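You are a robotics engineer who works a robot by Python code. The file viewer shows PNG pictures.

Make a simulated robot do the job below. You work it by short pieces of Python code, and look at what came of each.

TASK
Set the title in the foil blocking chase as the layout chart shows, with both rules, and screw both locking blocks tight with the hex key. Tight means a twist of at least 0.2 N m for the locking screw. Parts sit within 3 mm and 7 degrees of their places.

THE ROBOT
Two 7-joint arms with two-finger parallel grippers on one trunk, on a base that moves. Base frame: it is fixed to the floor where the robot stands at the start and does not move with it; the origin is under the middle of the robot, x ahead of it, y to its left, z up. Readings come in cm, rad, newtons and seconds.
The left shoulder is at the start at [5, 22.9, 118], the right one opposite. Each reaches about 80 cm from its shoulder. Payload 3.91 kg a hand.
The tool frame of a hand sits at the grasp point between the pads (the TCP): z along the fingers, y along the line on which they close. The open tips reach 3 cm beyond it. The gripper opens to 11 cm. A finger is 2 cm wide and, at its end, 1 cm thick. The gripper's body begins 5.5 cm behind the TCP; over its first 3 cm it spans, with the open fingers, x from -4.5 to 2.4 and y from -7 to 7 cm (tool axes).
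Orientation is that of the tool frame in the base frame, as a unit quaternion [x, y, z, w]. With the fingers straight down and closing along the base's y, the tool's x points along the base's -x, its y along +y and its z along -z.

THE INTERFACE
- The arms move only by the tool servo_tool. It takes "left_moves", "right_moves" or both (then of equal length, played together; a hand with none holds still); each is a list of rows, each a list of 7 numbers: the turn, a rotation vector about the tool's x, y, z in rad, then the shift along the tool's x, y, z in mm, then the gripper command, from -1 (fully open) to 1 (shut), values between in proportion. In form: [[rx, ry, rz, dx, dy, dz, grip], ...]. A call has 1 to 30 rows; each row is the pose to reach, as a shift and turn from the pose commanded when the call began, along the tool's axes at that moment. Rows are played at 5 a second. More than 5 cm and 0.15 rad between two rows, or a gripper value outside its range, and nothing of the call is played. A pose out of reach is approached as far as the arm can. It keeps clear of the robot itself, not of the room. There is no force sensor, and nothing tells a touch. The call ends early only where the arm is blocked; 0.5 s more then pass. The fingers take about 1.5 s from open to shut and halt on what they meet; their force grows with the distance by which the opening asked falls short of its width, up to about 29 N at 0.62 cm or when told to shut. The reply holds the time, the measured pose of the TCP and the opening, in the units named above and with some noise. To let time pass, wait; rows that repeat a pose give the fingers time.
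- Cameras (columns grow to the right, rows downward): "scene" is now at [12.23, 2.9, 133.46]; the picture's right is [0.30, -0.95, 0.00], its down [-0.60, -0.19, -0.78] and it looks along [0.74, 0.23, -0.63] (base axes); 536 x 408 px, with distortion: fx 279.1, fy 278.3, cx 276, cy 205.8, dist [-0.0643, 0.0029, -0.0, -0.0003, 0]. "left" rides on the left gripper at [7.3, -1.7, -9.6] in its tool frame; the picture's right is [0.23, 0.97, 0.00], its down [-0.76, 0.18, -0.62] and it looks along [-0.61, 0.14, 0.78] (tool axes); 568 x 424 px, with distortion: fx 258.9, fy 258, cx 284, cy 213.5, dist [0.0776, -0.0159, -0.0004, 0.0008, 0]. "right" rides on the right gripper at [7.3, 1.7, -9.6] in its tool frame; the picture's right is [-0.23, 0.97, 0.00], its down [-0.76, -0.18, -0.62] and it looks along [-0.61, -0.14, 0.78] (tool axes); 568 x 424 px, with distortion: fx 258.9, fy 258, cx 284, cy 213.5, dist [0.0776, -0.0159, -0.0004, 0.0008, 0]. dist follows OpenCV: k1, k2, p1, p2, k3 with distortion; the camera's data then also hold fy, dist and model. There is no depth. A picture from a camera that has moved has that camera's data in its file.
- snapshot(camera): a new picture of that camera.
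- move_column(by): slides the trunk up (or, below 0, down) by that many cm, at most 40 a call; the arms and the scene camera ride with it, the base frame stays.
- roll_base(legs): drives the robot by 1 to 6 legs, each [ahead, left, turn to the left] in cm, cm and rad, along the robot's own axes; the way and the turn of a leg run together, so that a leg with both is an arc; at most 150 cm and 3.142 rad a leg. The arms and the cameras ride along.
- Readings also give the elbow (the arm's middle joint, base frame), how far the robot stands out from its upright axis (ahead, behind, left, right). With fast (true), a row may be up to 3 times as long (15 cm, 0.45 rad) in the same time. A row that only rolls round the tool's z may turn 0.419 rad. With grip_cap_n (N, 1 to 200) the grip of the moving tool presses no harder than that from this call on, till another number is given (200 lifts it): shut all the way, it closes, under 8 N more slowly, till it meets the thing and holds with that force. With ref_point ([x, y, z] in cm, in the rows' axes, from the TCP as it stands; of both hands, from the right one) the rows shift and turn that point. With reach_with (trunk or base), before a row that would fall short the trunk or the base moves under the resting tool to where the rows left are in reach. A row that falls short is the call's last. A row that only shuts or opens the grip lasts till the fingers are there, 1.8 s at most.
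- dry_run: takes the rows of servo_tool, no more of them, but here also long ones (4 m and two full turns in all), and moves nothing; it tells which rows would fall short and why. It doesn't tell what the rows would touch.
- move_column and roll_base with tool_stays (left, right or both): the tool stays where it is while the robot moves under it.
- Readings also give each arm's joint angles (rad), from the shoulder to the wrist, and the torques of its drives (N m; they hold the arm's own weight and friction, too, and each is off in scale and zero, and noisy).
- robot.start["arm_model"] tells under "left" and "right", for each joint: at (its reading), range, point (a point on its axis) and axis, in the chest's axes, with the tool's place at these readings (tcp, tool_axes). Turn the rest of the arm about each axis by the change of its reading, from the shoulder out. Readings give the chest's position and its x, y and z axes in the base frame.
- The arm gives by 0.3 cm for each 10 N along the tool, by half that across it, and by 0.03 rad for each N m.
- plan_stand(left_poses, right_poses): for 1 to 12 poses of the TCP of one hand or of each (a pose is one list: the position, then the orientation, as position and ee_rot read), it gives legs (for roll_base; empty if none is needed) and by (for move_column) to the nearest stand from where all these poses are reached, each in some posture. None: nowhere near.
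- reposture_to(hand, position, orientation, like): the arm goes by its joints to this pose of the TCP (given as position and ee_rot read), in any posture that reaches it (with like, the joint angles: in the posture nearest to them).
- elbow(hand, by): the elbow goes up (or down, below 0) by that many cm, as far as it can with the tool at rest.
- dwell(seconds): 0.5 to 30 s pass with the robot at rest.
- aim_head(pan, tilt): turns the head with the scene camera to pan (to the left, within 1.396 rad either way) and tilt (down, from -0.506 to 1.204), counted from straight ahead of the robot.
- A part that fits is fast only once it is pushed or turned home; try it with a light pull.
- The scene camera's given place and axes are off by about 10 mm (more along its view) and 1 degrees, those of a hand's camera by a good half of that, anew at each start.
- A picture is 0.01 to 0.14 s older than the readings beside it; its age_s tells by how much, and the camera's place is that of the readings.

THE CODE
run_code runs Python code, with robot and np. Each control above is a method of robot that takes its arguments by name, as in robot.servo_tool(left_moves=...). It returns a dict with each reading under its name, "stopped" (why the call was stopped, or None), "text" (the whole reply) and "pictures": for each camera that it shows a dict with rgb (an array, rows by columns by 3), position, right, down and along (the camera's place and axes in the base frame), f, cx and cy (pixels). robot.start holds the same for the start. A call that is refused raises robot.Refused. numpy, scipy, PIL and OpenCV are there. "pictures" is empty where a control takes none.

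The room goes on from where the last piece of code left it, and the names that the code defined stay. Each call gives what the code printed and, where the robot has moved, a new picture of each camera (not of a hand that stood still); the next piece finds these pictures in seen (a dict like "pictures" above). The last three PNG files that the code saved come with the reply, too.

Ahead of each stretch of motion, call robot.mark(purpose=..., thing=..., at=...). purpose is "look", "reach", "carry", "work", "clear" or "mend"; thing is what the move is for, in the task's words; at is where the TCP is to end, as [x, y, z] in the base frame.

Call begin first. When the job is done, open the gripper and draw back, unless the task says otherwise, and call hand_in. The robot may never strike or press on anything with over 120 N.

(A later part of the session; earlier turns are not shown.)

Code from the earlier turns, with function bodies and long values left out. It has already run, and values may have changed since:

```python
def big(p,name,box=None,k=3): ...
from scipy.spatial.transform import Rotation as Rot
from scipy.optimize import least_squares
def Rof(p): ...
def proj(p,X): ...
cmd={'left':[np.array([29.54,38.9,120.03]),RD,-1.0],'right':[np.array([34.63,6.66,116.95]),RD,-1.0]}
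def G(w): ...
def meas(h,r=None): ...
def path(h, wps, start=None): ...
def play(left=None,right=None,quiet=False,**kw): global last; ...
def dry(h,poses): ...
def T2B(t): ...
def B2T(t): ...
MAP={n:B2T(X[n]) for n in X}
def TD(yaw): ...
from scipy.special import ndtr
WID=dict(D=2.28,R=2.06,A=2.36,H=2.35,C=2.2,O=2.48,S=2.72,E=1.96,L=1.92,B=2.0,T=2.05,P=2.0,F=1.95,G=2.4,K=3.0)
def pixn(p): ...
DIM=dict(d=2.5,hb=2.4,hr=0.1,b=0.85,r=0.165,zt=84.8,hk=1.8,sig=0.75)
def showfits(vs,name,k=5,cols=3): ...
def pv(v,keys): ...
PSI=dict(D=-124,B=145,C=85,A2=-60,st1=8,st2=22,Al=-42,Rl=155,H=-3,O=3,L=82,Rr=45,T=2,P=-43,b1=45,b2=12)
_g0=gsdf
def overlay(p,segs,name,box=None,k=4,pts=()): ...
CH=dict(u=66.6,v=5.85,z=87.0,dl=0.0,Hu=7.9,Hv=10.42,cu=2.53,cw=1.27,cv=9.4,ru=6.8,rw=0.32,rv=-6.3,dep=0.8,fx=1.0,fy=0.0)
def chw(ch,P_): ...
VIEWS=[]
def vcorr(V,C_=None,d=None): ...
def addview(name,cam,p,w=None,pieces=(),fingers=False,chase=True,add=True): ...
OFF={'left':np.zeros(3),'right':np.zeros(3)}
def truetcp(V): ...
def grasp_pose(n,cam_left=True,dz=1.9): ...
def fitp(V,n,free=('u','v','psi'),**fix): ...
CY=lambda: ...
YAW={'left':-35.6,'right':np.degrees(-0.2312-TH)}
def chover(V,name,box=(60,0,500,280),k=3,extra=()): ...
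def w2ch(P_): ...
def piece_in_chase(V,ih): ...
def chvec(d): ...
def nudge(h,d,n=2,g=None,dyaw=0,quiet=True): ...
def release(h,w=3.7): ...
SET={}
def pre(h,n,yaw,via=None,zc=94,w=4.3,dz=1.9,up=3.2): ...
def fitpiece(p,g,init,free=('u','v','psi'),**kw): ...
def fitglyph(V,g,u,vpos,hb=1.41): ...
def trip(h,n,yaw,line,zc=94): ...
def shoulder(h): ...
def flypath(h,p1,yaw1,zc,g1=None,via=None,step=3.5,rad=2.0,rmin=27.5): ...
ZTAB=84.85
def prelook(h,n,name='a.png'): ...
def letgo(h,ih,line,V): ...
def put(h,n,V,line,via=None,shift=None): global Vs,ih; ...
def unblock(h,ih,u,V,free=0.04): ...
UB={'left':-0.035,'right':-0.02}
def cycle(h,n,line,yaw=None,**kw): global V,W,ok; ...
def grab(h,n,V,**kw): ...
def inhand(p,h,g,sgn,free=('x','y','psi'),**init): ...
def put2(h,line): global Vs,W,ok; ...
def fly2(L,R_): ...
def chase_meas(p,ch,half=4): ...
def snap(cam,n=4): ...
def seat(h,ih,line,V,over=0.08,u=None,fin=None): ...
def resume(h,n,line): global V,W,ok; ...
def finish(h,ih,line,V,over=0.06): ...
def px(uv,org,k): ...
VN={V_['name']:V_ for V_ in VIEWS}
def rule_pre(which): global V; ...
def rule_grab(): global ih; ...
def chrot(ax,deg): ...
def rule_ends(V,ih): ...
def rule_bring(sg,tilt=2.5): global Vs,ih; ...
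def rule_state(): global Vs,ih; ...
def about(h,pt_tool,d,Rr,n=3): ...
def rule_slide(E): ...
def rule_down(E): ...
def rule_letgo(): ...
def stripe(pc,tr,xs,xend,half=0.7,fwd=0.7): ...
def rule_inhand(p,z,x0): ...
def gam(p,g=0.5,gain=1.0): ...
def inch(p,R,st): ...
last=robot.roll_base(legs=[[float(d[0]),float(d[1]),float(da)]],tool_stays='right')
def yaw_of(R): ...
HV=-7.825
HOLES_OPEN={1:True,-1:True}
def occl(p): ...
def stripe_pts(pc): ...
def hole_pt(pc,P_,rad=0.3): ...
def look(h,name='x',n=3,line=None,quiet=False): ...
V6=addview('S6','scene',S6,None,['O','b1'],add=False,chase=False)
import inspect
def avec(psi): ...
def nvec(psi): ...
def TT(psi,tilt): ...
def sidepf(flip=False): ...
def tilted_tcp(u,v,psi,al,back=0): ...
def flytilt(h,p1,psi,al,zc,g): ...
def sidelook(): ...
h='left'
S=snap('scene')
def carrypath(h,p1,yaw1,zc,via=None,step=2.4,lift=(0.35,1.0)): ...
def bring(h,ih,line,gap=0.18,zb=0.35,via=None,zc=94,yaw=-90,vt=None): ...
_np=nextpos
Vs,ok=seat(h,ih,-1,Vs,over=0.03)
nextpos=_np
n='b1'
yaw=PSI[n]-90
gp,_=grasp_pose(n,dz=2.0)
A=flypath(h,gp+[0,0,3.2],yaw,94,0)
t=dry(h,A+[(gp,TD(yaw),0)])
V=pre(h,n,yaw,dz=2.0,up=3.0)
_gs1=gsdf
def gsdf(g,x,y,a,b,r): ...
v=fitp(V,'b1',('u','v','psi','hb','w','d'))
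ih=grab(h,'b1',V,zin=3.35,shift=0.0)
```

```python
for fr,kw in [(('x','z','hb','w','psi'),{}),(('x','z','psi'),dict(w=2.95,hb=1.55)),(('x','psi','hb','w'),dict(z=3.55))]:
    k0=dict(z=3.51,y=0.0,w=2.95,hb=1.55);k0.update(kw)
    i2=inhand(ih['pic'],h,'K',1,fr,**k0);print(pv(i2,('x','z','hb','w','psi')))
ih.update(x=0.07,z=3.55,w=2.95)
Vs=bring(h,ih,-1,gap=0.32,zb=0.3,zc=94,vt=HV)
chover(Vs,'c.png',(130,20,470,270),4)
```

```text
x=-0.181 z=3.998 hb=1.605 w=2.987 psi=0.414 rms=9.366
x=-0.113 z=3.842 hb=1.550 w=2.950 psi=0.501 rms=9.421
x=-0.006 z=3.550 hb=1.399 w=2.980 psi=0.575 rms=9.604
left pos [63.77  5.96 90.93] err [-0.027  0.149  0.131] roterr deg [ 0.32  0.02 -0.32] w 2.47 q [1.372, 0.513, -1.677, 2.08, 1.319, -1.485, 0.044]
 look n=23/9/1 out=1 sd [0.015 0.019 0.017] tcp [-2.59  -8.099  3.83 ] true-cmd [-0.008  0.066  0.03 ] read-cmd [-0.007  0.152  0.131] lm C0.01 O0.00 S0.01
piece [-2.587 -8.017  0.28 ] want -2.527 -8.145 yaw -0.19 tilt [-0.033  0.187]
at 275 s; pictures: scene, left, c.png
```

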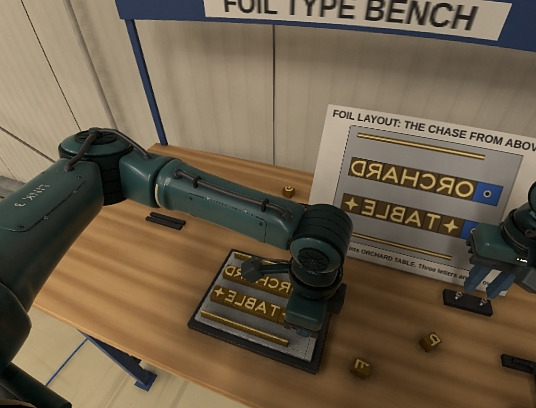

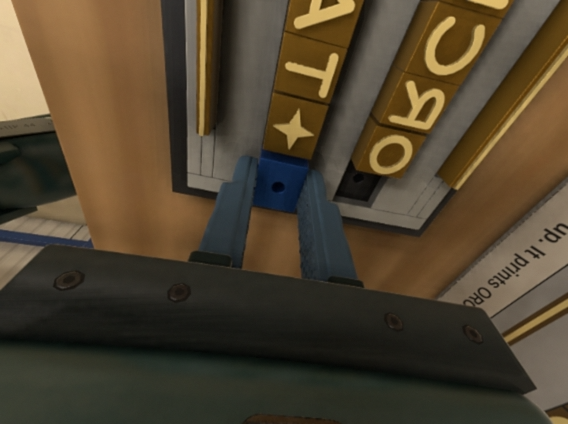

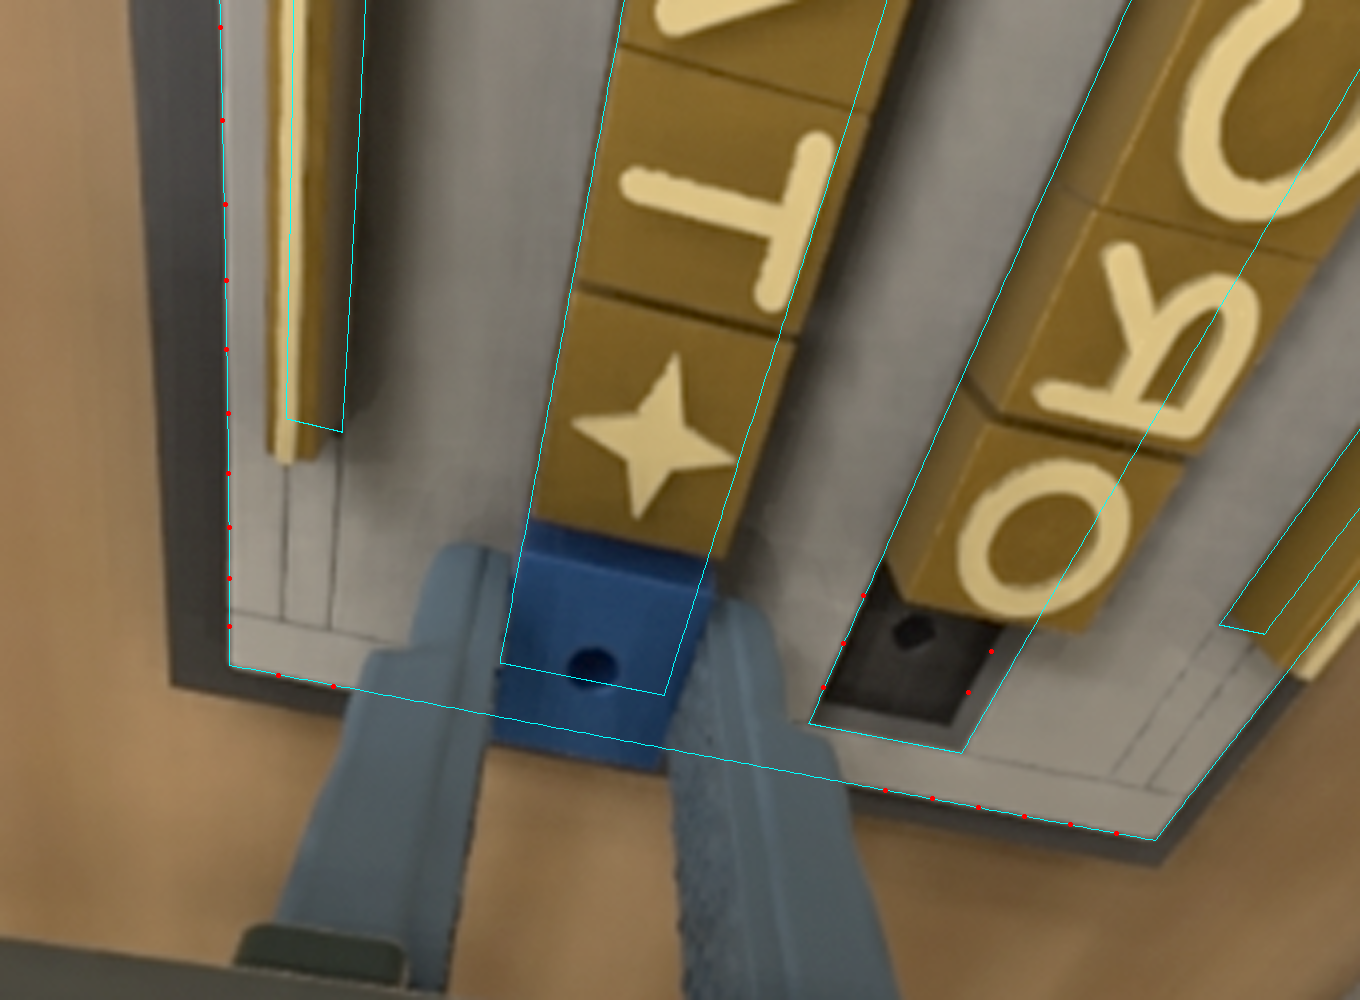

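```python
ih.update(x=0.01,z=3.58,w=2.97)
Pc,ya,ti=piece_in_chase(Vs,ih);print(Pc)
p=cmd[h][0];du=-CH['cu']+UB[h]-Pc[0];dv=HV+0.02-Pc[1]
play(left=path(h,[(p+chvec([du,dv,0.2-Pc[2]]),None,None,dict(n=2)),(p+chvec([du,dv,-0.2-Pc[2]]),None,None,dict(n=2))]),quiet=True)
Vs=look(h);print(piece_in_chase(Vs,ih));chover(Vs,'c.png',(170,80,400,240),6)
```

```text
[-2.587 -8.077  0.25 ]
 look n=23/9/0 out=0 sd [0.012 0.018 0.015] tcp [-2.503 -7.941  3.325] true-cmd [ 0.019 -0.048 -0.025] read-cmd [-0.004 -0.099 -0.018] lm C0.01 O0.00 S0.01
(array([-2.502, -7.921, -0.255]), np.float64(-0.2231300463158874), array([-0.054,  0.161]))
at 276 s; pictures: scene, left, c.png
```

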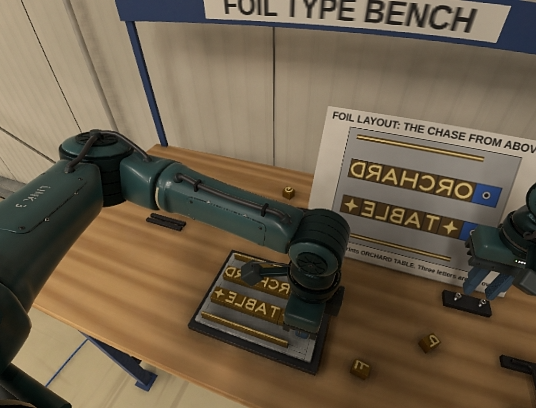

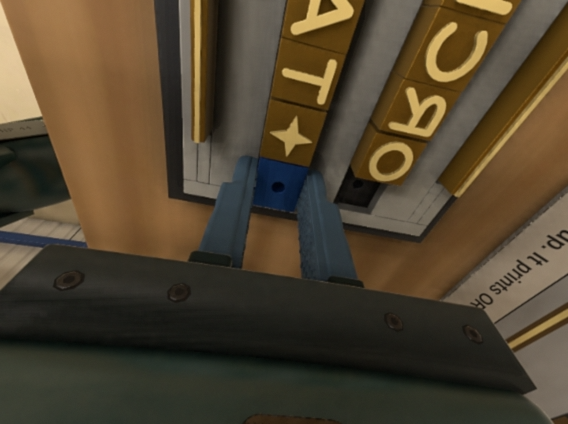

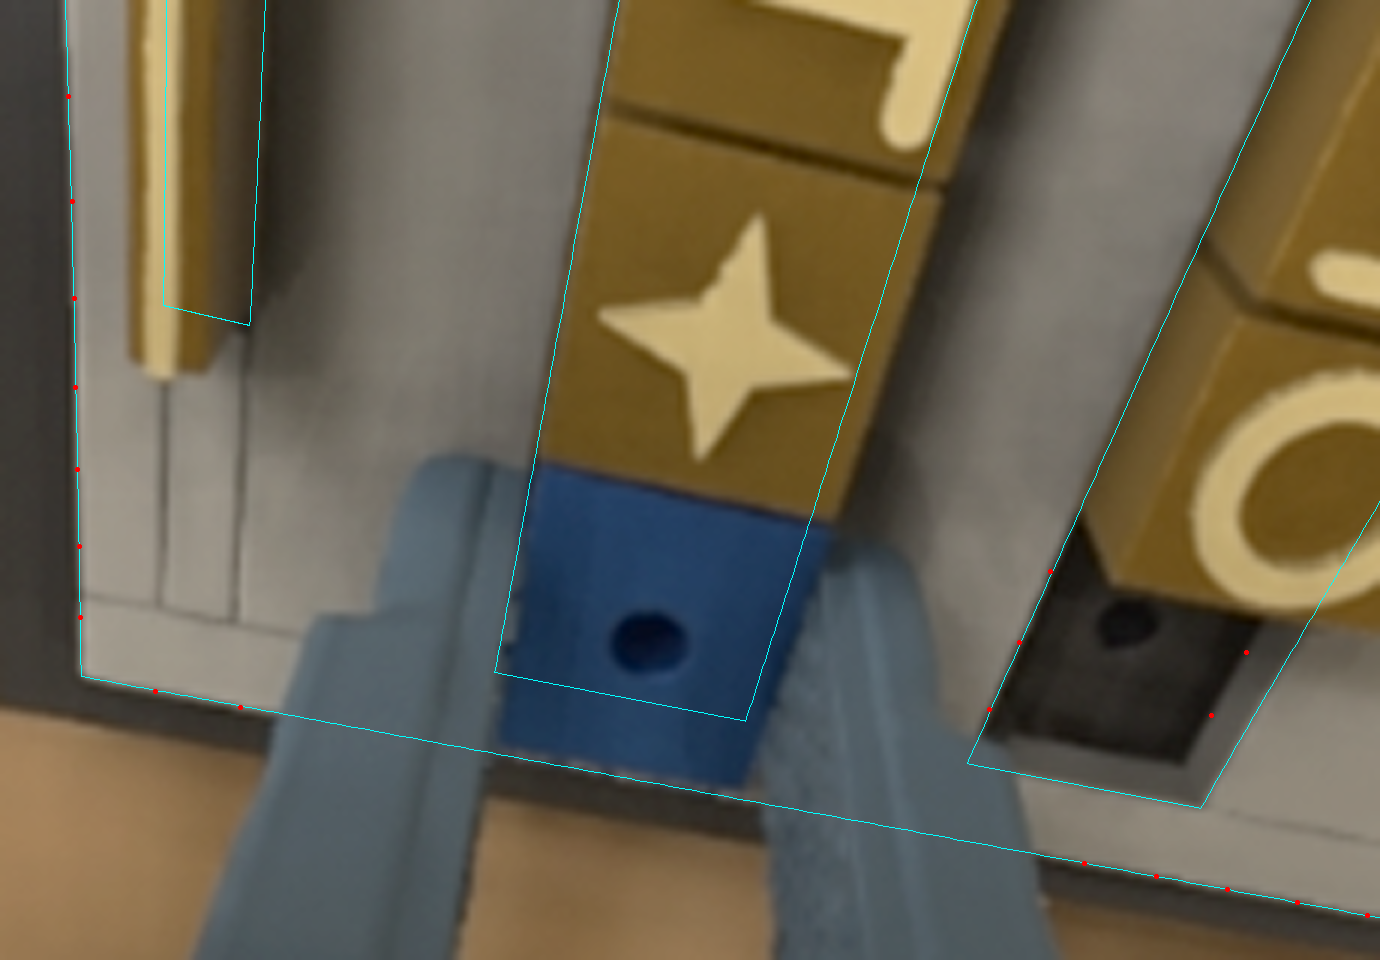

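```python
def blockhole(V,line,ztop=0.74,v0=None):
    pc=vcorr(V);c=proj(pc,chw(CH,[CH['cu']*line,HV if v0 is None else v0,ztop]));x0,y0=(c-14).round().astype(int)
    I=pc['rgb'][y0:y0+28,x0:x0+28].astype(float)[...,2];N=pixn(pc)[y0:y0+28,x0:x0+28]
    D_=np.dstack([N,np.ones(N.shape[:2])])@Rof(pc).T;P_=pc['position']+D_*((CH['z']+ztop-pc['position'][2])/D_[...,2])[...,None];Q=w2ch(P_.reshape(-1,3)).reshape(28,28,3)
    x=np.array([CH['cu']*line,HV if v0 is None else v0,0.35])
    for it in range(3):
        m=np.hypot(Q[...,0]-x[0],Q[...,1]-x[1])<0.68;q=Q[m];lin=np.c_[np.ones(len(q)),q[:,0]-x[0],q[:,1]-x[1]]
        def f(z):
            s=ndtr((z[2]-np.hypot(q[:,0]-z[0],q[:,1]-z[1]))/0.035);A_=np.c_[lin*(1-s)[:,None],s];return A_@np.linalg.lstsq(A_,I[m],rcond=None)[0]-I[m]
        so=least_squares(f,x,loss='soft_l1',f_scale=5);x=so.x
    return np.r_[x,np.sqrt(np.mean(so.fun**2))]
print(blockhole(Vs,-1,1.25))
nudge(h,[0,0.11,-0.15],2);Vs=look(h);print(piece_in_chase(Vs,ih),blockhole(Vs,-1,truetcp(Vs)[0][2]-CH['z']-2.08));chover(Vs,'c.png',(170,80,400,240),6)
```

```text
Traceback (most recent call last):
  File "code115", line 13, in <module>
    print(blockhole(Vs,-1,1.25))
          ~~~~~~~~~^^^^^^^^^^^^
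  File "code115", line 5, in blockhole
    D_=np.dstack([N,np.ones(N.shape[:2])])@Rof(pc).T;P_=pc['position']+D_*((CH['z']+ztop-pc['position'][2])/D_[...,2])[...,None];Q=w2ch(P_.reshape(-1,3)).reshape(28,28,3)
                                                                                                                                   ~~~~~~~~~~~~~~~~~~~~~~~~~~~~~~^^^^^^^^^
ValueError: cannot reshape array of size 9 into shape (28,28,3)
at 276 s; pictures: none, as the robot has not moved
```

```python
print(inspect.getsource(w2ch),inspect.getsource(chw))
def w2chN(P_):
    o=chw(CH,[0,0,0.]);M=np.array([chvec(e) for e in np.eye(3)]);return (np.asarray(P_)-o)@M.T
print(w2chN(cmd[h][0]),w2ch(cmd[h][0]))
def blockhole(V,line,ztop=0.74,v0=None):
    pc=vcorr(V);c=proj(pc,chw(CH,[CH['cu']*line,HV if v0 is None else v0,ztop]));x0,y0=(c-14).round().astype(int)
    I=pc['rgb'][y0:y0+28,x0:x0+28].astype(float)[...,2];N=pixn(pc)[y0:y0+28,x0:x0+28]
    D_=np.dstack([N,np.ones(N.shape[:2])])@Rof(pc).T;Q=w2chN(pc['position']+D_*((CH['z']+ztop-pc['position'][2])/D_[...,2])[...,None])
    x=np.array([CH['cu']*line,HV if v0 is None else v0,0.35])
    for it in range(3):
        m=np.hypot(Q[...,0]-x[0],Q[...,1]-x[1])<0.68;q=Q[m];lin=np.c_[np.ones(len(q)),q[:,0]-x[0],q[:,1]-x[1]]
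        def f(z):
            s=ndtr((z[2]-np.hypot(q[:,0]-z[0],q[:,1]-z[1]))/0.035);A_=np.c_[lin*(1-s)[:,None],s];return A_@np.linalg.lstsq(A_,I[m],rcond=None)[0]-I[m]
        so=least_squares(f,x,loss='soft_l1',f_scale=5);x=so.x
    return np.r_[x,np.sqrt(np.mean(so.fun**2))]
print(blockhole(Vs,-1,1.25))
nudge(h,[0,0.11,-0.15],2);Vs=look(h);print(piece_in_chase(Vs,ih),blockhole(Vs,-1,truetcp(Vs)[0][2]-CH['z']-2.08));chover(Vs,'c.png',(170,80,400,240),6)
```

```text
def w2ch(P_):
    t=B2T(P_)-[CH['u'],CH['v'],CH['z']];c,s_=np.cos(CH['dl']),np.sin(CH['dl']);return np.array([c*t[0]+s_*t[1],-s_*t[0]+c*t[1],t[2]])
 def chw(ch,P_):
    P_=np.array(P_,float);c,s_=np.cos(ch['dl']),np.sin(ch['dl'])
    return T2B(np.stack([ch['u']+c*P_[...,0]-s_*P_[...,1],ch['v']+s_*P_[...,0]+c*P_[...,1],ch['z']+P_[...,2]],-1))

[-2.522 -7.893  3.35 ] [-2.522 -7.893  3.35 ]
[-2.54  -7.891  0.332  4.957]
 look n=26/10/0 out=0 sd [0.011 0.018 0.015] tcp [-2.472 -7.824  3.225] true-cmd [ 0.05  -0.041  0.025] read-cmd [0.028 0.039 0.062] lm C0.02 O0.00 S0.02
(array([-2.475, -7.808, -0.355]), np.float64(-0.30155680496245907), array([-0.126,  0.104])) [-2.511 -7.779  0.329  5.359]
at 277 s; pictures: scene, c.png
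```

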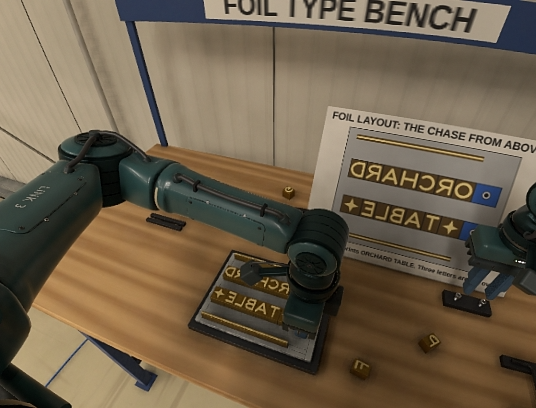

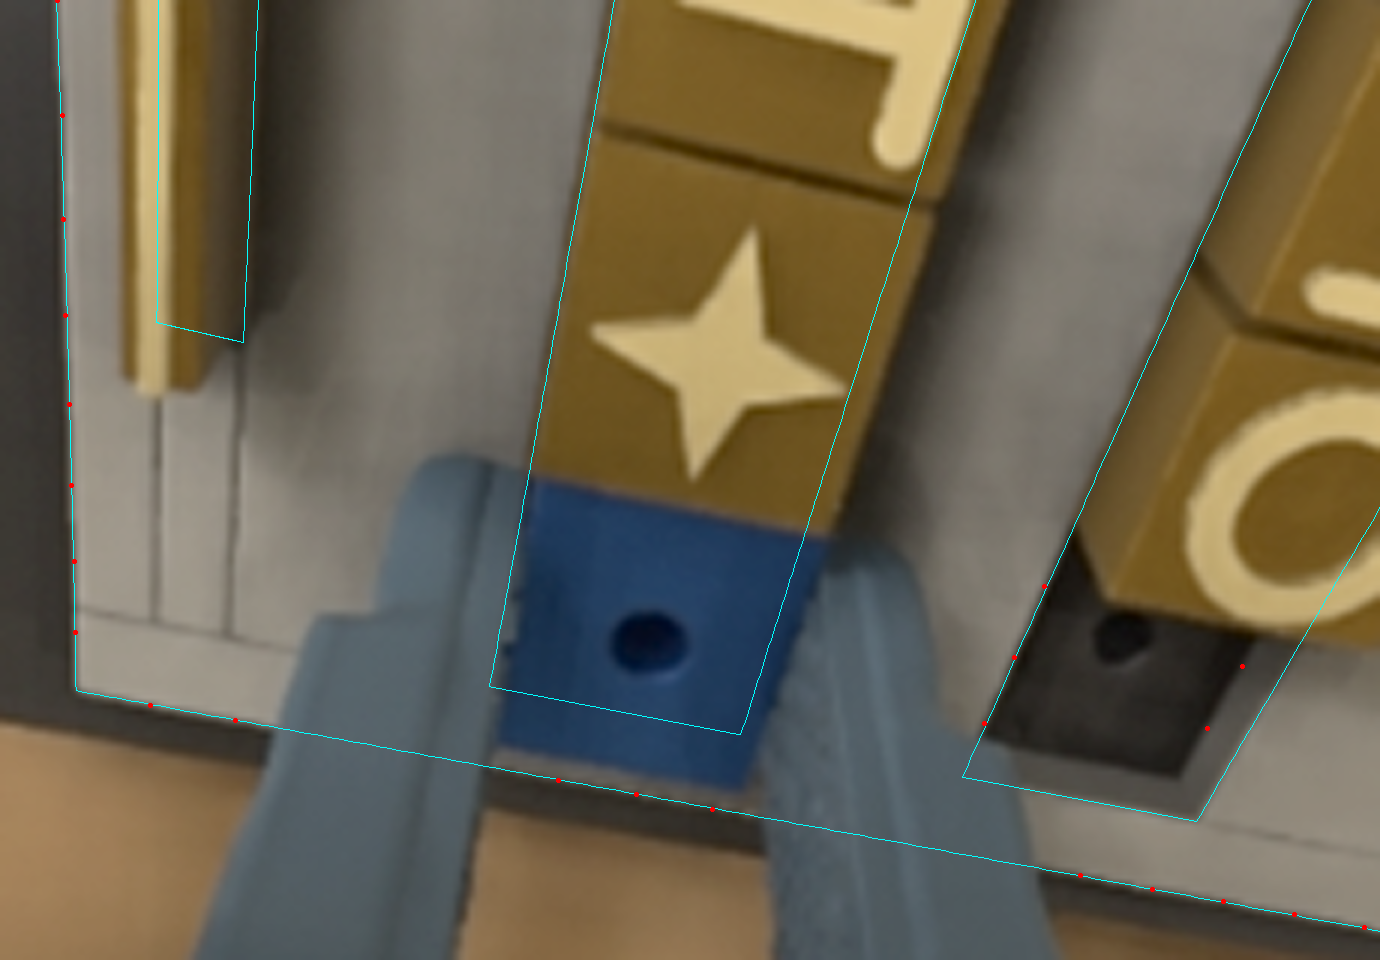

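```python
robot.mark(purpose='clear',thing='locking block',at=(cmd[h][0]+[0,0,4]).tolist())
release(h);HOLES_OPEN[-1]=False;W=look(h);WB1=W
for zt in(0.7,0.8): print(zt,blockhole(W,-1,zt))
chover(W,'c.png',(170,80,400,240),6)
```

```text
look n=25/10/0 out=0 sd [0.011 0.018 0.015] tcp [-2.465 -7.825  3.214] true-cmd [ 0.057 -0.042  0.014] read-cmd [0.04  0.048 0.062] lm C0.01 O0.00 S0.02
0.7 [-2.493 -7.84   0.332  5.215]
0.8 [-2.504 -7.778  0.329  5.176]
at 277 s; pictures: scene, left, c.png
```

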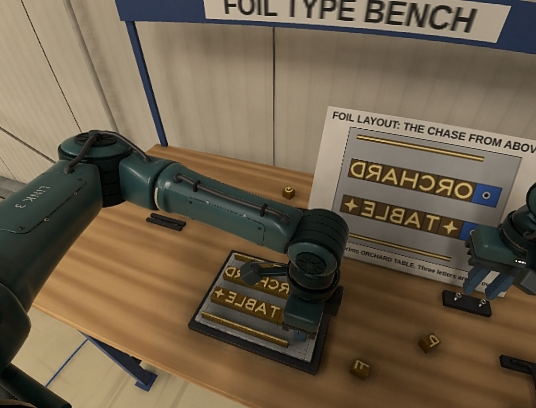

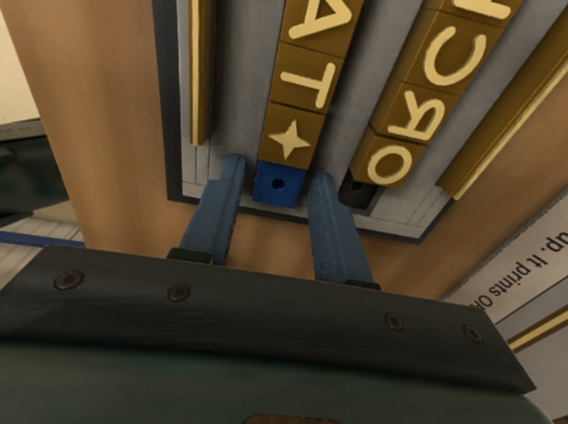

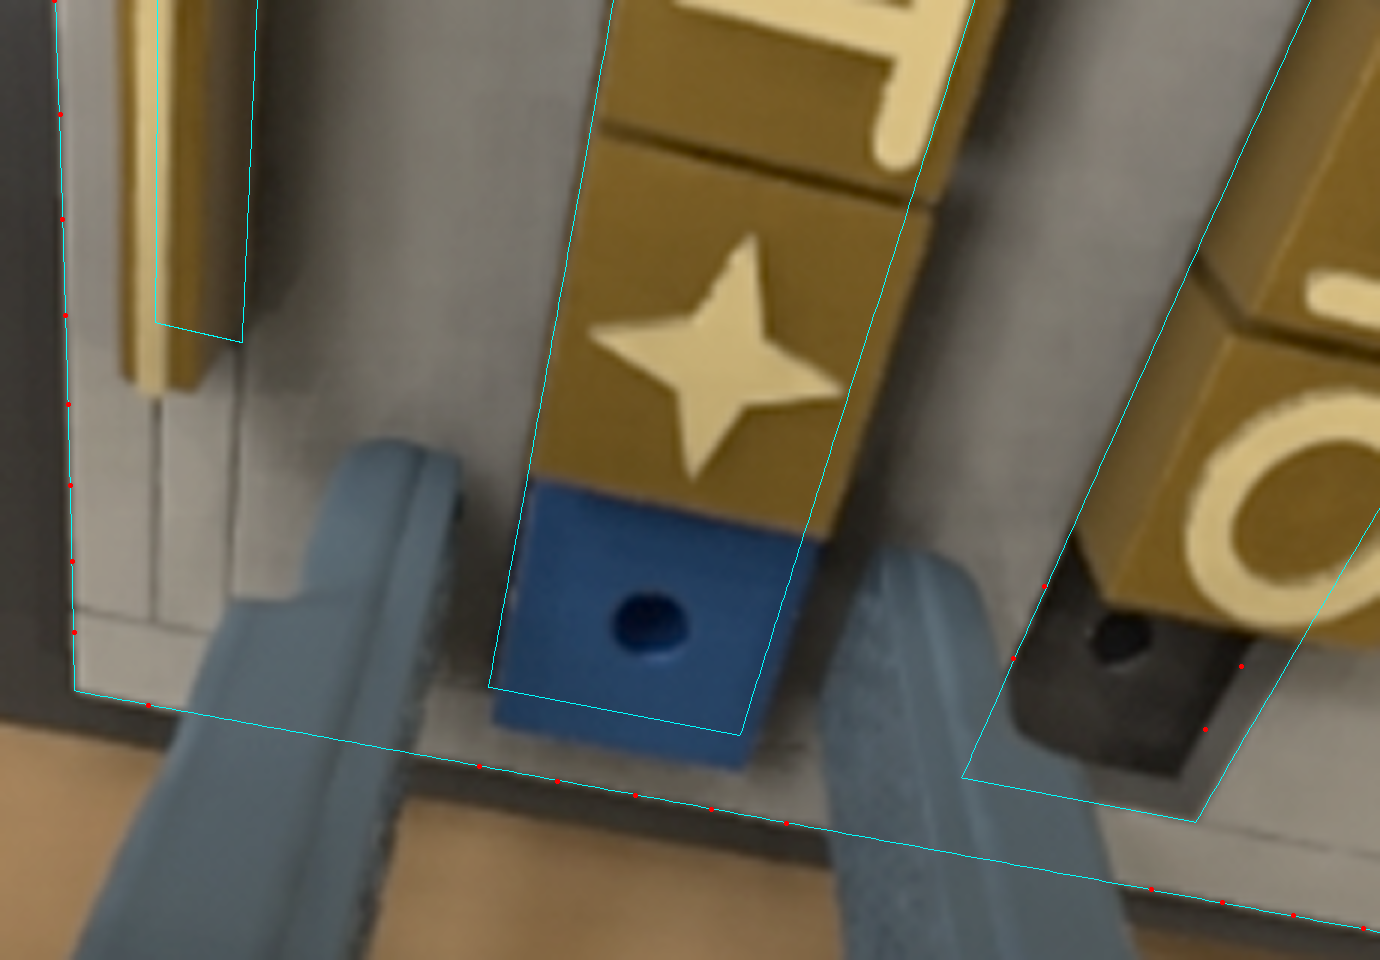

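```python
SET[-1].append(('K',-7.81,2.97))
VS=addview('S8','scene',S,add=False,chase=False);VS['d']=V6['d'].copy();pc=vcorr(VS)
vb=fitpiece(pc,'K',dict(u=88.0,v=8.3,psi=15));print(pv(vb,('u','v','psi')))
sg=[(T2B([82.7,3.75,85.47]),T2B([97.2,3.75,111.6])),(T2B([82.7,3.75,85.47]),T2B([82.7,-38.5,85.47]))]
overlay(pc,sg,'a.png',(260,90,380,270),6);showfits([vb],'b.png',8)
```

```text
S8 0 0 {}
u=87.934 v=8.286 psi=18.215 rms=8.963
at 277 s; pictures: a.png, b.png
```

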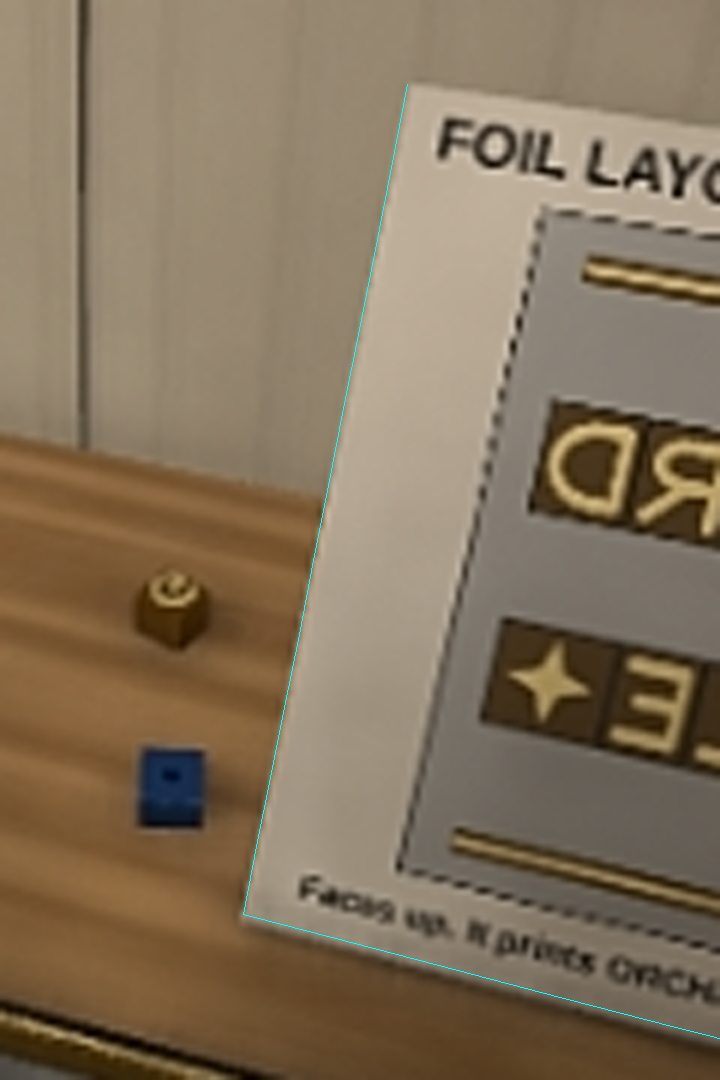

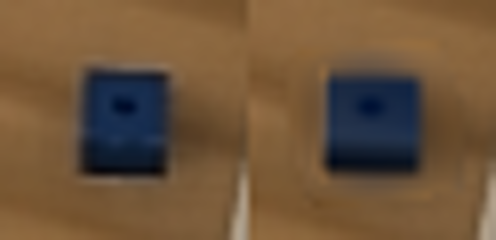

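```python
out=[]
for ps in(18,108):
    vb=fitpiece(pc,'K',dict(u=88.0,v=8.3,psi=ps,w=2.97));print(pv(vb,('u','v','psi')));out.append(vb)
vb=fitpiece(pc,'K',dict(u=88.0,v=8.3,psi=18,w=2.75,d=2.75),('u','v','psi','w','d'));print(pv(vb,('u','v','psi','w','d')));out.append(vb)
showfits(out,'b.png',8)
print([k for k in VN] if isinstance(VN,dict) else [v['name'] for v in VN]);print([v['name'] for v in VIEWS])
for nm,Vx in (list(VN.items()) if isinstance(VN,dict) else [])+[(v['name'],v) for v in VIEWS]:
    p_=vcorr(Vx);P_=T2B([88,8.3,86]);Y=(P_-p_['position'])@Rof(p_)
    if Y[2]>0:
        uv=proj(p_,P_)
        if 15<uv[0]<p_['rgb'].shape[1]-15 and 15<uv[1]<p_['rgb'].shape[0]-15 and np.hypot(*Y[:2])<1.6*Y[2]:
            c=p_['rgb'][int(uv[1]),int(uv[0])];print(nm,Vx['cam'],uv.round(),Y[2].round(1),c)
```

```text
u=87.927 v=8.298 psi=18.258 rms=8.787
u=88.042 v=8.192 psi=107.776 rms=6.459
u=88.023 v=8.228 psi=16.026 w=2.654 d=2.896 rms=6.031
['L0', 'R0', 'R1', 'S1', 'S2', 'S3', 'L3', 'R3', 'L4', 'L5', 'L6']
['L0', 'R0', 'R1', 'S1', 'S2', 'S3', 'L3', 'R3', 'L4', 'L5', 'L6']
L0 left [163. 279.] 70.8 [52 55 49]
R0 right [386. 289.] 65.3 [48 52 46]
S1 scene [299. 167.] 87.5 [28 46 78]
S2 scene [210.  41.] 74.5 [ 6 24 54]
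S3 scene [292. 232.] 62.9 [11 28 52]
L3 left [134. 173.] 50.2 [55 69 78]
L0 left [163. 279.] 70.8 [52 55 49]
R0 right [386. 289.] 65.3 [48 52 46]
S1 scene [299. 167.] 87.5 [28 46 78]
S2 scene [210.  41.] 74.5 [ 6 24 54]
S3 scene [292. 232.] 62.9 [11 28 52]
L3 left [134. 173.] 50.2 [55 69 78]
at 277 s; pictures: b.png
```

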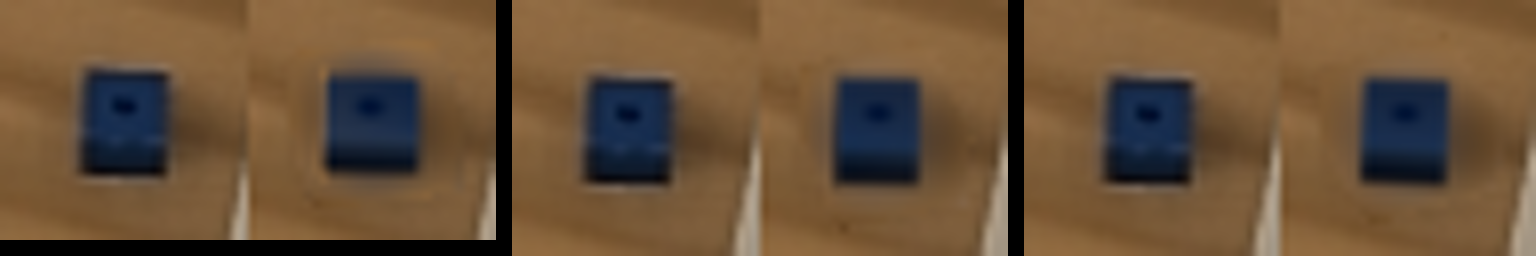

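```python
out=[]
for nm,Vx in [('S1',VN['S1']),('S2',VN['S2']),('S3',VN['S3']),('S6',V6),('S8',VS)]:
    p_=vcorr(Vx)
    for lab,i0 in(('b2',dict(u=88.0,v=8.25,psi=17,w=2.75,d=2.75)),('b1',dict(u=67.3,v=36.35,psi=-49,w=2.75,d=2.75))):
        try:
            vb=fitpiece(p_,'K',i0,('u','v','psi','w','d'));print(nm,lab,pv(vb,('u','v','psi','w','d')));out.append(vb)
        except Exception as e: print(nm,lab,'x')
showfits(out,'b.png',6,cols=4)
```

```text
S1 b2 u=88.096 v=8.211 psi=16.518 w=2.622 d=3.025 rms=5.579
S1 b1 u=67.447 v=36.429 psi=-47.219 w=3.002 d=2.564 rms=6.004
S2 b2 u=88.065 v=8.195 psi=15.191 w=2.531 d=2.961 rms=6.020
S2 b1 u=67.437 v=36.405 psi=-48.181 w=3.027 d=2.537 rms=4.860
S3 b2 u=88.052 v=8.254 psi=14.599 w=2.550 d=2.960 rms=3.575
S3 b1 u=67.359 v=36.414 psi=-49.304 w=2.977 d=2.500 rms=4.937
S6 b2 u=88.640 v=8.758 psi=-23.856 w=4.726 d=2.042 rms=2.074
S6 b1 u=67.371 v=36.446 psi=-48.829 w=2.921 d=2.466 rms=7.704
S8 b2 u=88.024 v=8.228 psi=16.051 w=2.656 d=2.897 rms=6.042
S8 b1 u=65.154 v=35.608 psi=-54.993 w=1.193 d=2.796 rms=8.766
at 277 s; pictures: b.png
```

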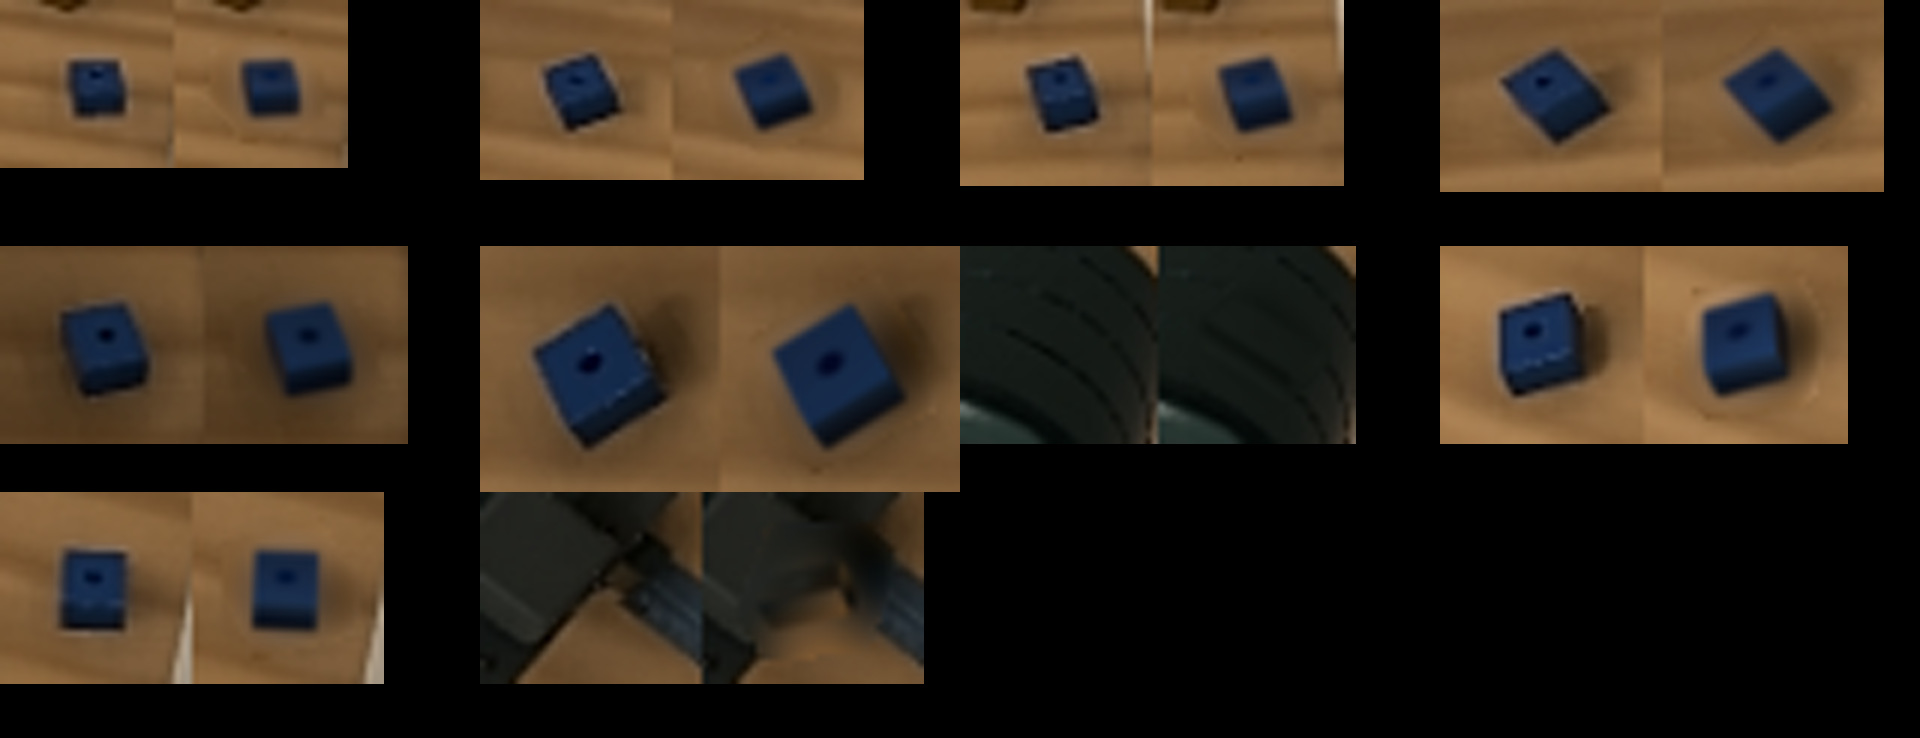

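```python
MAP['b2']=np.array([88.05,8.23,86.335]);PSI['b2']=105.3
LEAN=-10
def lean_tcp(u,v,psi,zt=0.52,back=0,sh=0.2):
    R=TT(psi,LEAN);tip=T2B([u,v,ZTAB+zt])-nvec(psi)*sh
    return tip-R.apply([0,0,3+back]),R
pp,RP=lean_tcp(88.05,8.23,15.3,back=3.2);pg,_=lean_tcp(88.05,8.23,15.3)
def flytilt(h,p1,psi,al,zc,g,via=None,t0=0.1,t1=0.7,step=3.0):
    P_=flypath(h,p1,psi-90,zc,g,step=step,via=via);n=len(P_);out=[]
    for i,(p,R,g_) in enumerate(P_):
        s=np.clip(((i+1)/n-t0)/(t1-t0),0,1);s=s-0.4*np.sin(2*np.pi*s)/(2*np.pi)
        out.append((p,R*Rot.from_rotvec([0,np.radians(al)*s,0]),g_))
    return out
A=flytilt('left',pp-OFF['left'],15.3,LEAN,93.5,G(4.7),via=T2B([77,7.5,93]))
def boardgap(p,R):
    pts=[[x,y,z] for x in(-4.5,2.4) for y in np.linspace(-7,7,29) for z in np.linspace(-12,-5.5,7)]+[[4.5*np.cos(a),4.5*np.sin(a),z] for a in np.linspace(0,6.28,24) for z in np.linspace(-26,-12,8)]+[[7.3+a,-1.7+b,-9.6+c] for a in(-3,3) for b in(-3,3) for c in(-3,3)]
    Q=B2T(p+R.apply(pts));d=-0.874*(Q[:,0]-82.7)+0.486*(Q[:,2]-85.47);s=0.486*(Q[:,0]-82.7)+0.874*(Q[:,2]-85.47)
    dd=np.where(d>0,d,np.maximum(0,-d-0.8));return np.sqrt(dd**2+np.maximum(0,Q[:,1]-3.75)**2+np.maximum(0,s-30)**2).min()
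print([round(boardgap(p,R),1) for p,R,g in A+[(pg,RP,0)]]);print(np.array([B2T(a[0]) for a in A]).round(1))
print(dry('left',A+[(pg,RP,0)]))
```

```text
[np.float64(15.5), np.float64(16.3), np.float64(14.6), np.float64(12.8), np.float64(10.8), np.float64(8.8), np.float64(6.8), np.float64(4.8), np.float64(3.7), np.float64(3.7), np.float64(3.4), np.float64(2.7), np.float64(2.6), np.float64(1.5)]
[[64.1 -2.  91. ]
 [64.4 -1.7 93.1]
 [66.4  0.2 93.5]
 [68.6  1.9 93.5]
 [70.8  3.6 93.5]
 [73.   5.2 93.5]
 [75.4  6.7 93.5]
 [77.9  7.9 93.5]
 [80.5  8.9 93.5]
 [83.2  9.5 93.5]
 [86.   9.7 93.5]
 [87.6  9.5 92.3]
 [87.6  9.5 91.5]]
every row is in reach
at 277 s; pictures: scene
```

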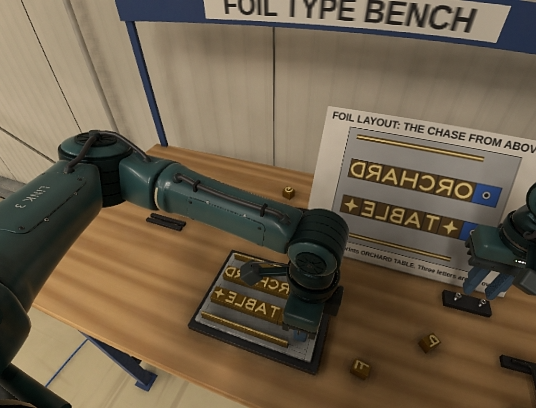

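```python
robot.mark(purpose='reach',thing='locking block',at=pg.tolist())
r=play(left=A);YAW[h]=15.3-90
V=prelook(h,'b2')
```

```text
left pos [85.66 20.61 91.6 ] err [-0.05   0.024  0.124] roterr deg [ 0.45  0.17 -0.17] w 4.69 q [1.375, 0.593, -1.522, 1.241, 1.536, -1.326, -0.644]
b2pre 0 0 {}
b2 u=87.966 v=8.117 psi=104.867 w=2.976 d=2.522 rms=3.219
b2 u=87.970 v=8.121 psi=104.657 rms=3.362 map [88.05   8.23  86.335]
at 280 s; pictures: scene, left, a.png
```

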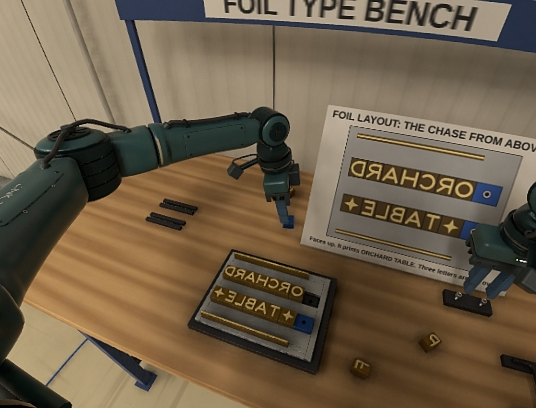

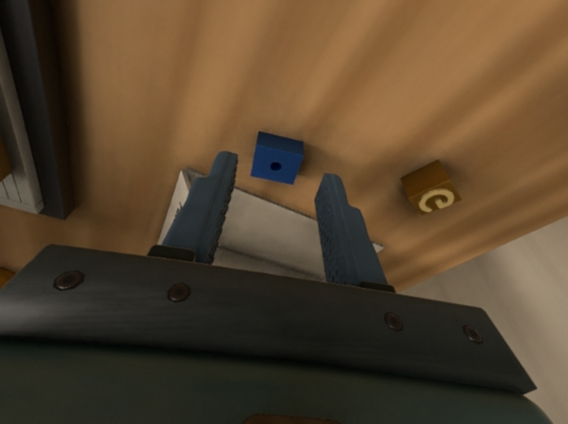

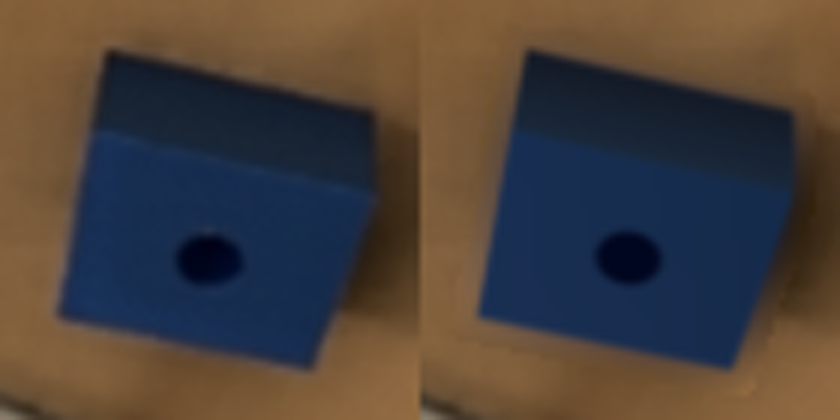

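```python
v=V['fit'];psb=v['psi']-90
pg,RP=lean_tcp(v['u'],v['v'],psb,zt=0.48,sh=0.15);d=pg-truetcp(V)[0];p=cmd[h][0];print(d,boardgap(p+d,RP))
r=play(left=path(h,[(p+d*[.7,.7,.45],RP,G(4.4),dict(n=2,ease=False)),(p+d,None,None,dict(n=2)),(None,None,1.0,dict(n=1))]));YAW[h]=psb-90
assert abs(last['left_gripper_width']-2.97)<0.1
p0=cmd[h][0];c0=p0+RP.apply([0,0,3]);zg=meas(h)[0][2]
c1=T2B([81.5,13.5,c0[2]]);ps1=45.
robot.mark(purpose='carry',thing='locking block',at=(c1-TT(ps1,LEAN).apply([0,0,3])).tolist())
B=[(p0+[0,0,.35],RP,1.)];N=7
for i in range(1,N+1):
    s=i/N;s=s-0.6*np.sin(2*np.pi*s)/(2*np.pi);R=TT(psb+(ps1-psb)*s,LEAN);c=c0*(1-s)+c1*s;c[2]+=0.4+0.9*np.sin(np.pi*(i-.3)/(N-.3))
    B.append((c-R.apply([0,0,3]),R,1.))
B.append((c1-R.apply([0,0,3])-[0,0,0.05],R,1.))
print([round(boardgap(p_,R_),1) for p_,R_,g in B],max((B[i+1][1]*B[i][1].inv()).magnitude() for i in range(len(B)-1)))
r=play(left=B);YAW[h]=ps1-90;print(zg)
```

```text
[ 0.177 -0.711 -3.223] 1.3929620155436957
left pos [85.76 19.77 88.24] err [-0.127 -0.105 -0.012] roterr deg [ 0.48  0.13 -0.03] w 2.88 q [1.328, 0.559, -1.555, 1.196, 1.522, -1.258, -0.661]
[np.float64(1.5), np.float64(1.9), np.float64(2.8), np.float64(4.1), np.float64(5.7), np.float64(6.9), np.float64(7.6), np.float64(7.9), np.float64(7.7)] 0.11954047434820285
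left pos [78.62 24.07 88.37] err [-0.092  0.005  0.168] roterr deg [ 0.27  0.32 -0.26] w 2.88 q [1.302, 0.855, -1.58, 1.623, 1.375, -1.203, 0.031]
88.24
at 284 s; pictures: scene, left
```

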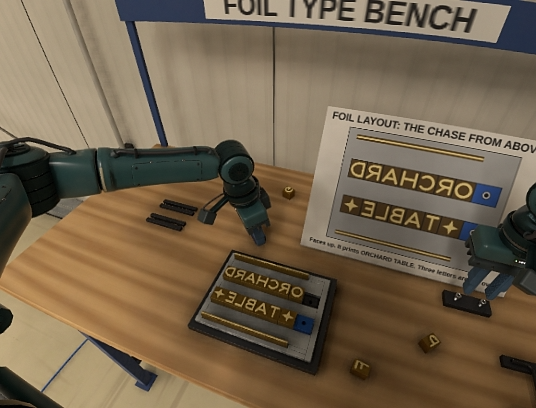

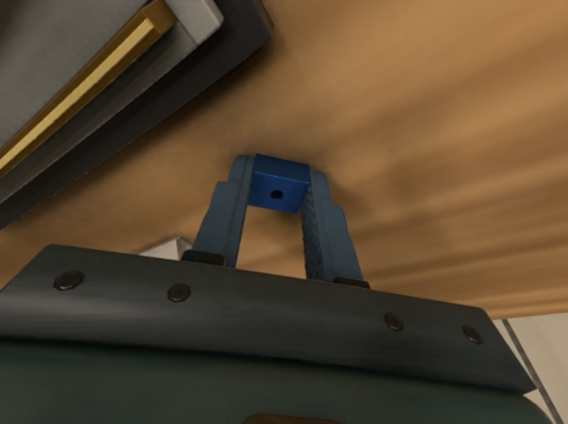

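```python
cb=c1+nvec(ps1)*0.15;MAP['b2']=np.r_[B2T(cb)[:2],86.335];PSI['b2']=-45.
robot.mark(purpose='reach',thing='locking block',at=np.r_[cb[:2],ZTAB+3.45].tolist())
pu=np.r_[cb[:2],ZTAB+4.9]
A=path(h,[(None,None,G(4.8),dict(n=1)),(pu,TD(-45-8),G(5.0),dict(n=2,ease=False))])
A+=[(pu,TD(-53-82*s),G(5.0-0.7*s)) for s in(0.22,0.5,0.78,1.0)]
r=play(left=A);YAW[h]=-135
V=prelook(h,'b2')
```

```text
left pos [79.24 23.65 89.76] err [-0.003 -0.005  0.01 ] roterr deg [0.21 0.1  0.01] w 4.34 q [1.417, 0.733, -1.667, 1.508, 1.464, -1.372, -1.536]
b2pre 0 0 {}
b2 u=81.379 v=13.533 psi=-45.162 w=2.946 d=2.493 rms=6.865
b2 u=81.376 v=13.532 psi=-45.184 rms=7.051 map [81.606 13.394 86.335]
at 287 s; pictures: scene, left, a.png
```

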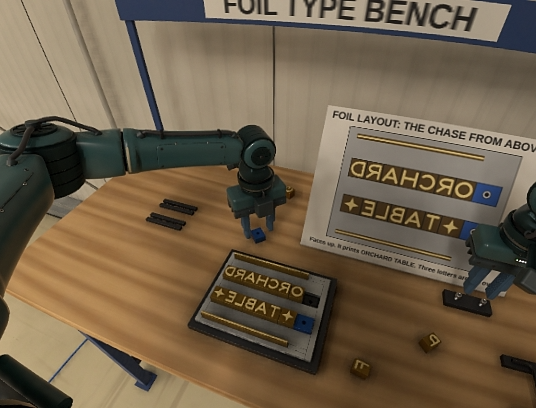

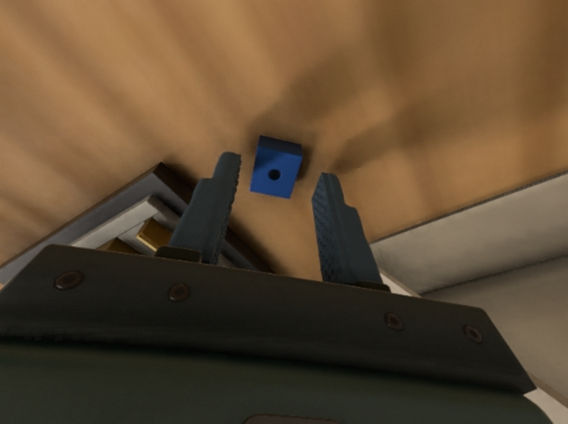

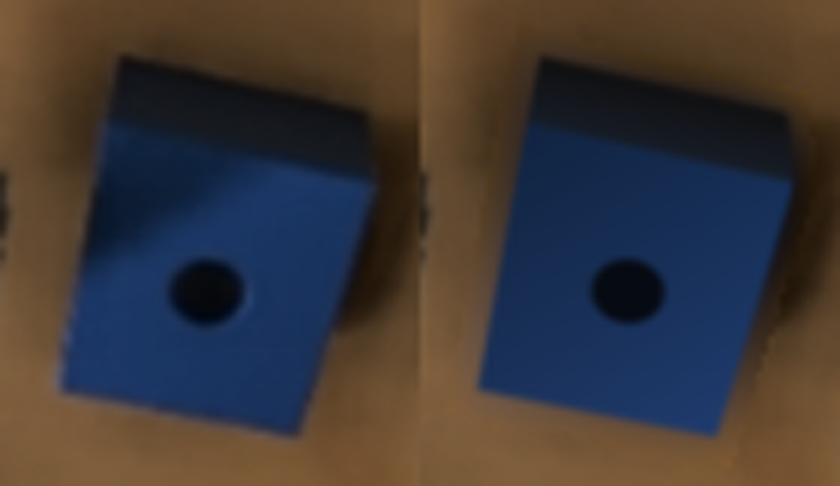

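```python
WID['K']=2.94
ih=grab(h,'b2',V,zin=3.42,shift=0.0);showfits([ih],'b.png',6)
assert abs(last[h+'_gripper_width']-2.48)<0.07 and abs(ih['y'])<0.1 and abs(ih['psi'])<3 and abs(ih['x'])<0.5 and meas(h)[0][2]-ZTAB<3.75
ih['z']+=0.03;ih['x']-=0.02
Vs=bring(h,ih,1,gap=0.32,zb=0.3,zc=93.8,vt=HV)
chover(Vs,'c.png',(130,20,470,270),4)
```

```text
left pos [78.96 23.82 88.2 ] err [-0.064  0.025 -0.07 ] roterr deg [0.41 0.2  0.09] w 2.46 q [1.388, 0.733, -1.674, 1.501, 1.445, -1.346, -1.538]
in hand x=-0.022 y=-0.027 z=3.385 psi=0.479 w=2.940 rms=7.388
left pos [68.69  6.69 90.6 ] err [-0.064  0.118 -0.064] roterr deg [-0.09  0.08 -0.07] w 2.46 q [1.395, 0.503, -1.67, 1.909, 1.363, -1.452, -0.113]
 look n=15/9/0 out=0 sd [0.019 0.023 0.015] tcp [ 2.423 -7.95   3.601] true-cmd [-0.01   0.102 -0.064] read-cmd [-0.048  0.125 -0.064] lm O0.01 S0.03
piece [ 2.427 -8.006  0.187] want 2.487 -8.145 yaw -0.08 tilt [-0.015 -0.232]
at 292 s; pictures: scene, left, b.png, c.png
```

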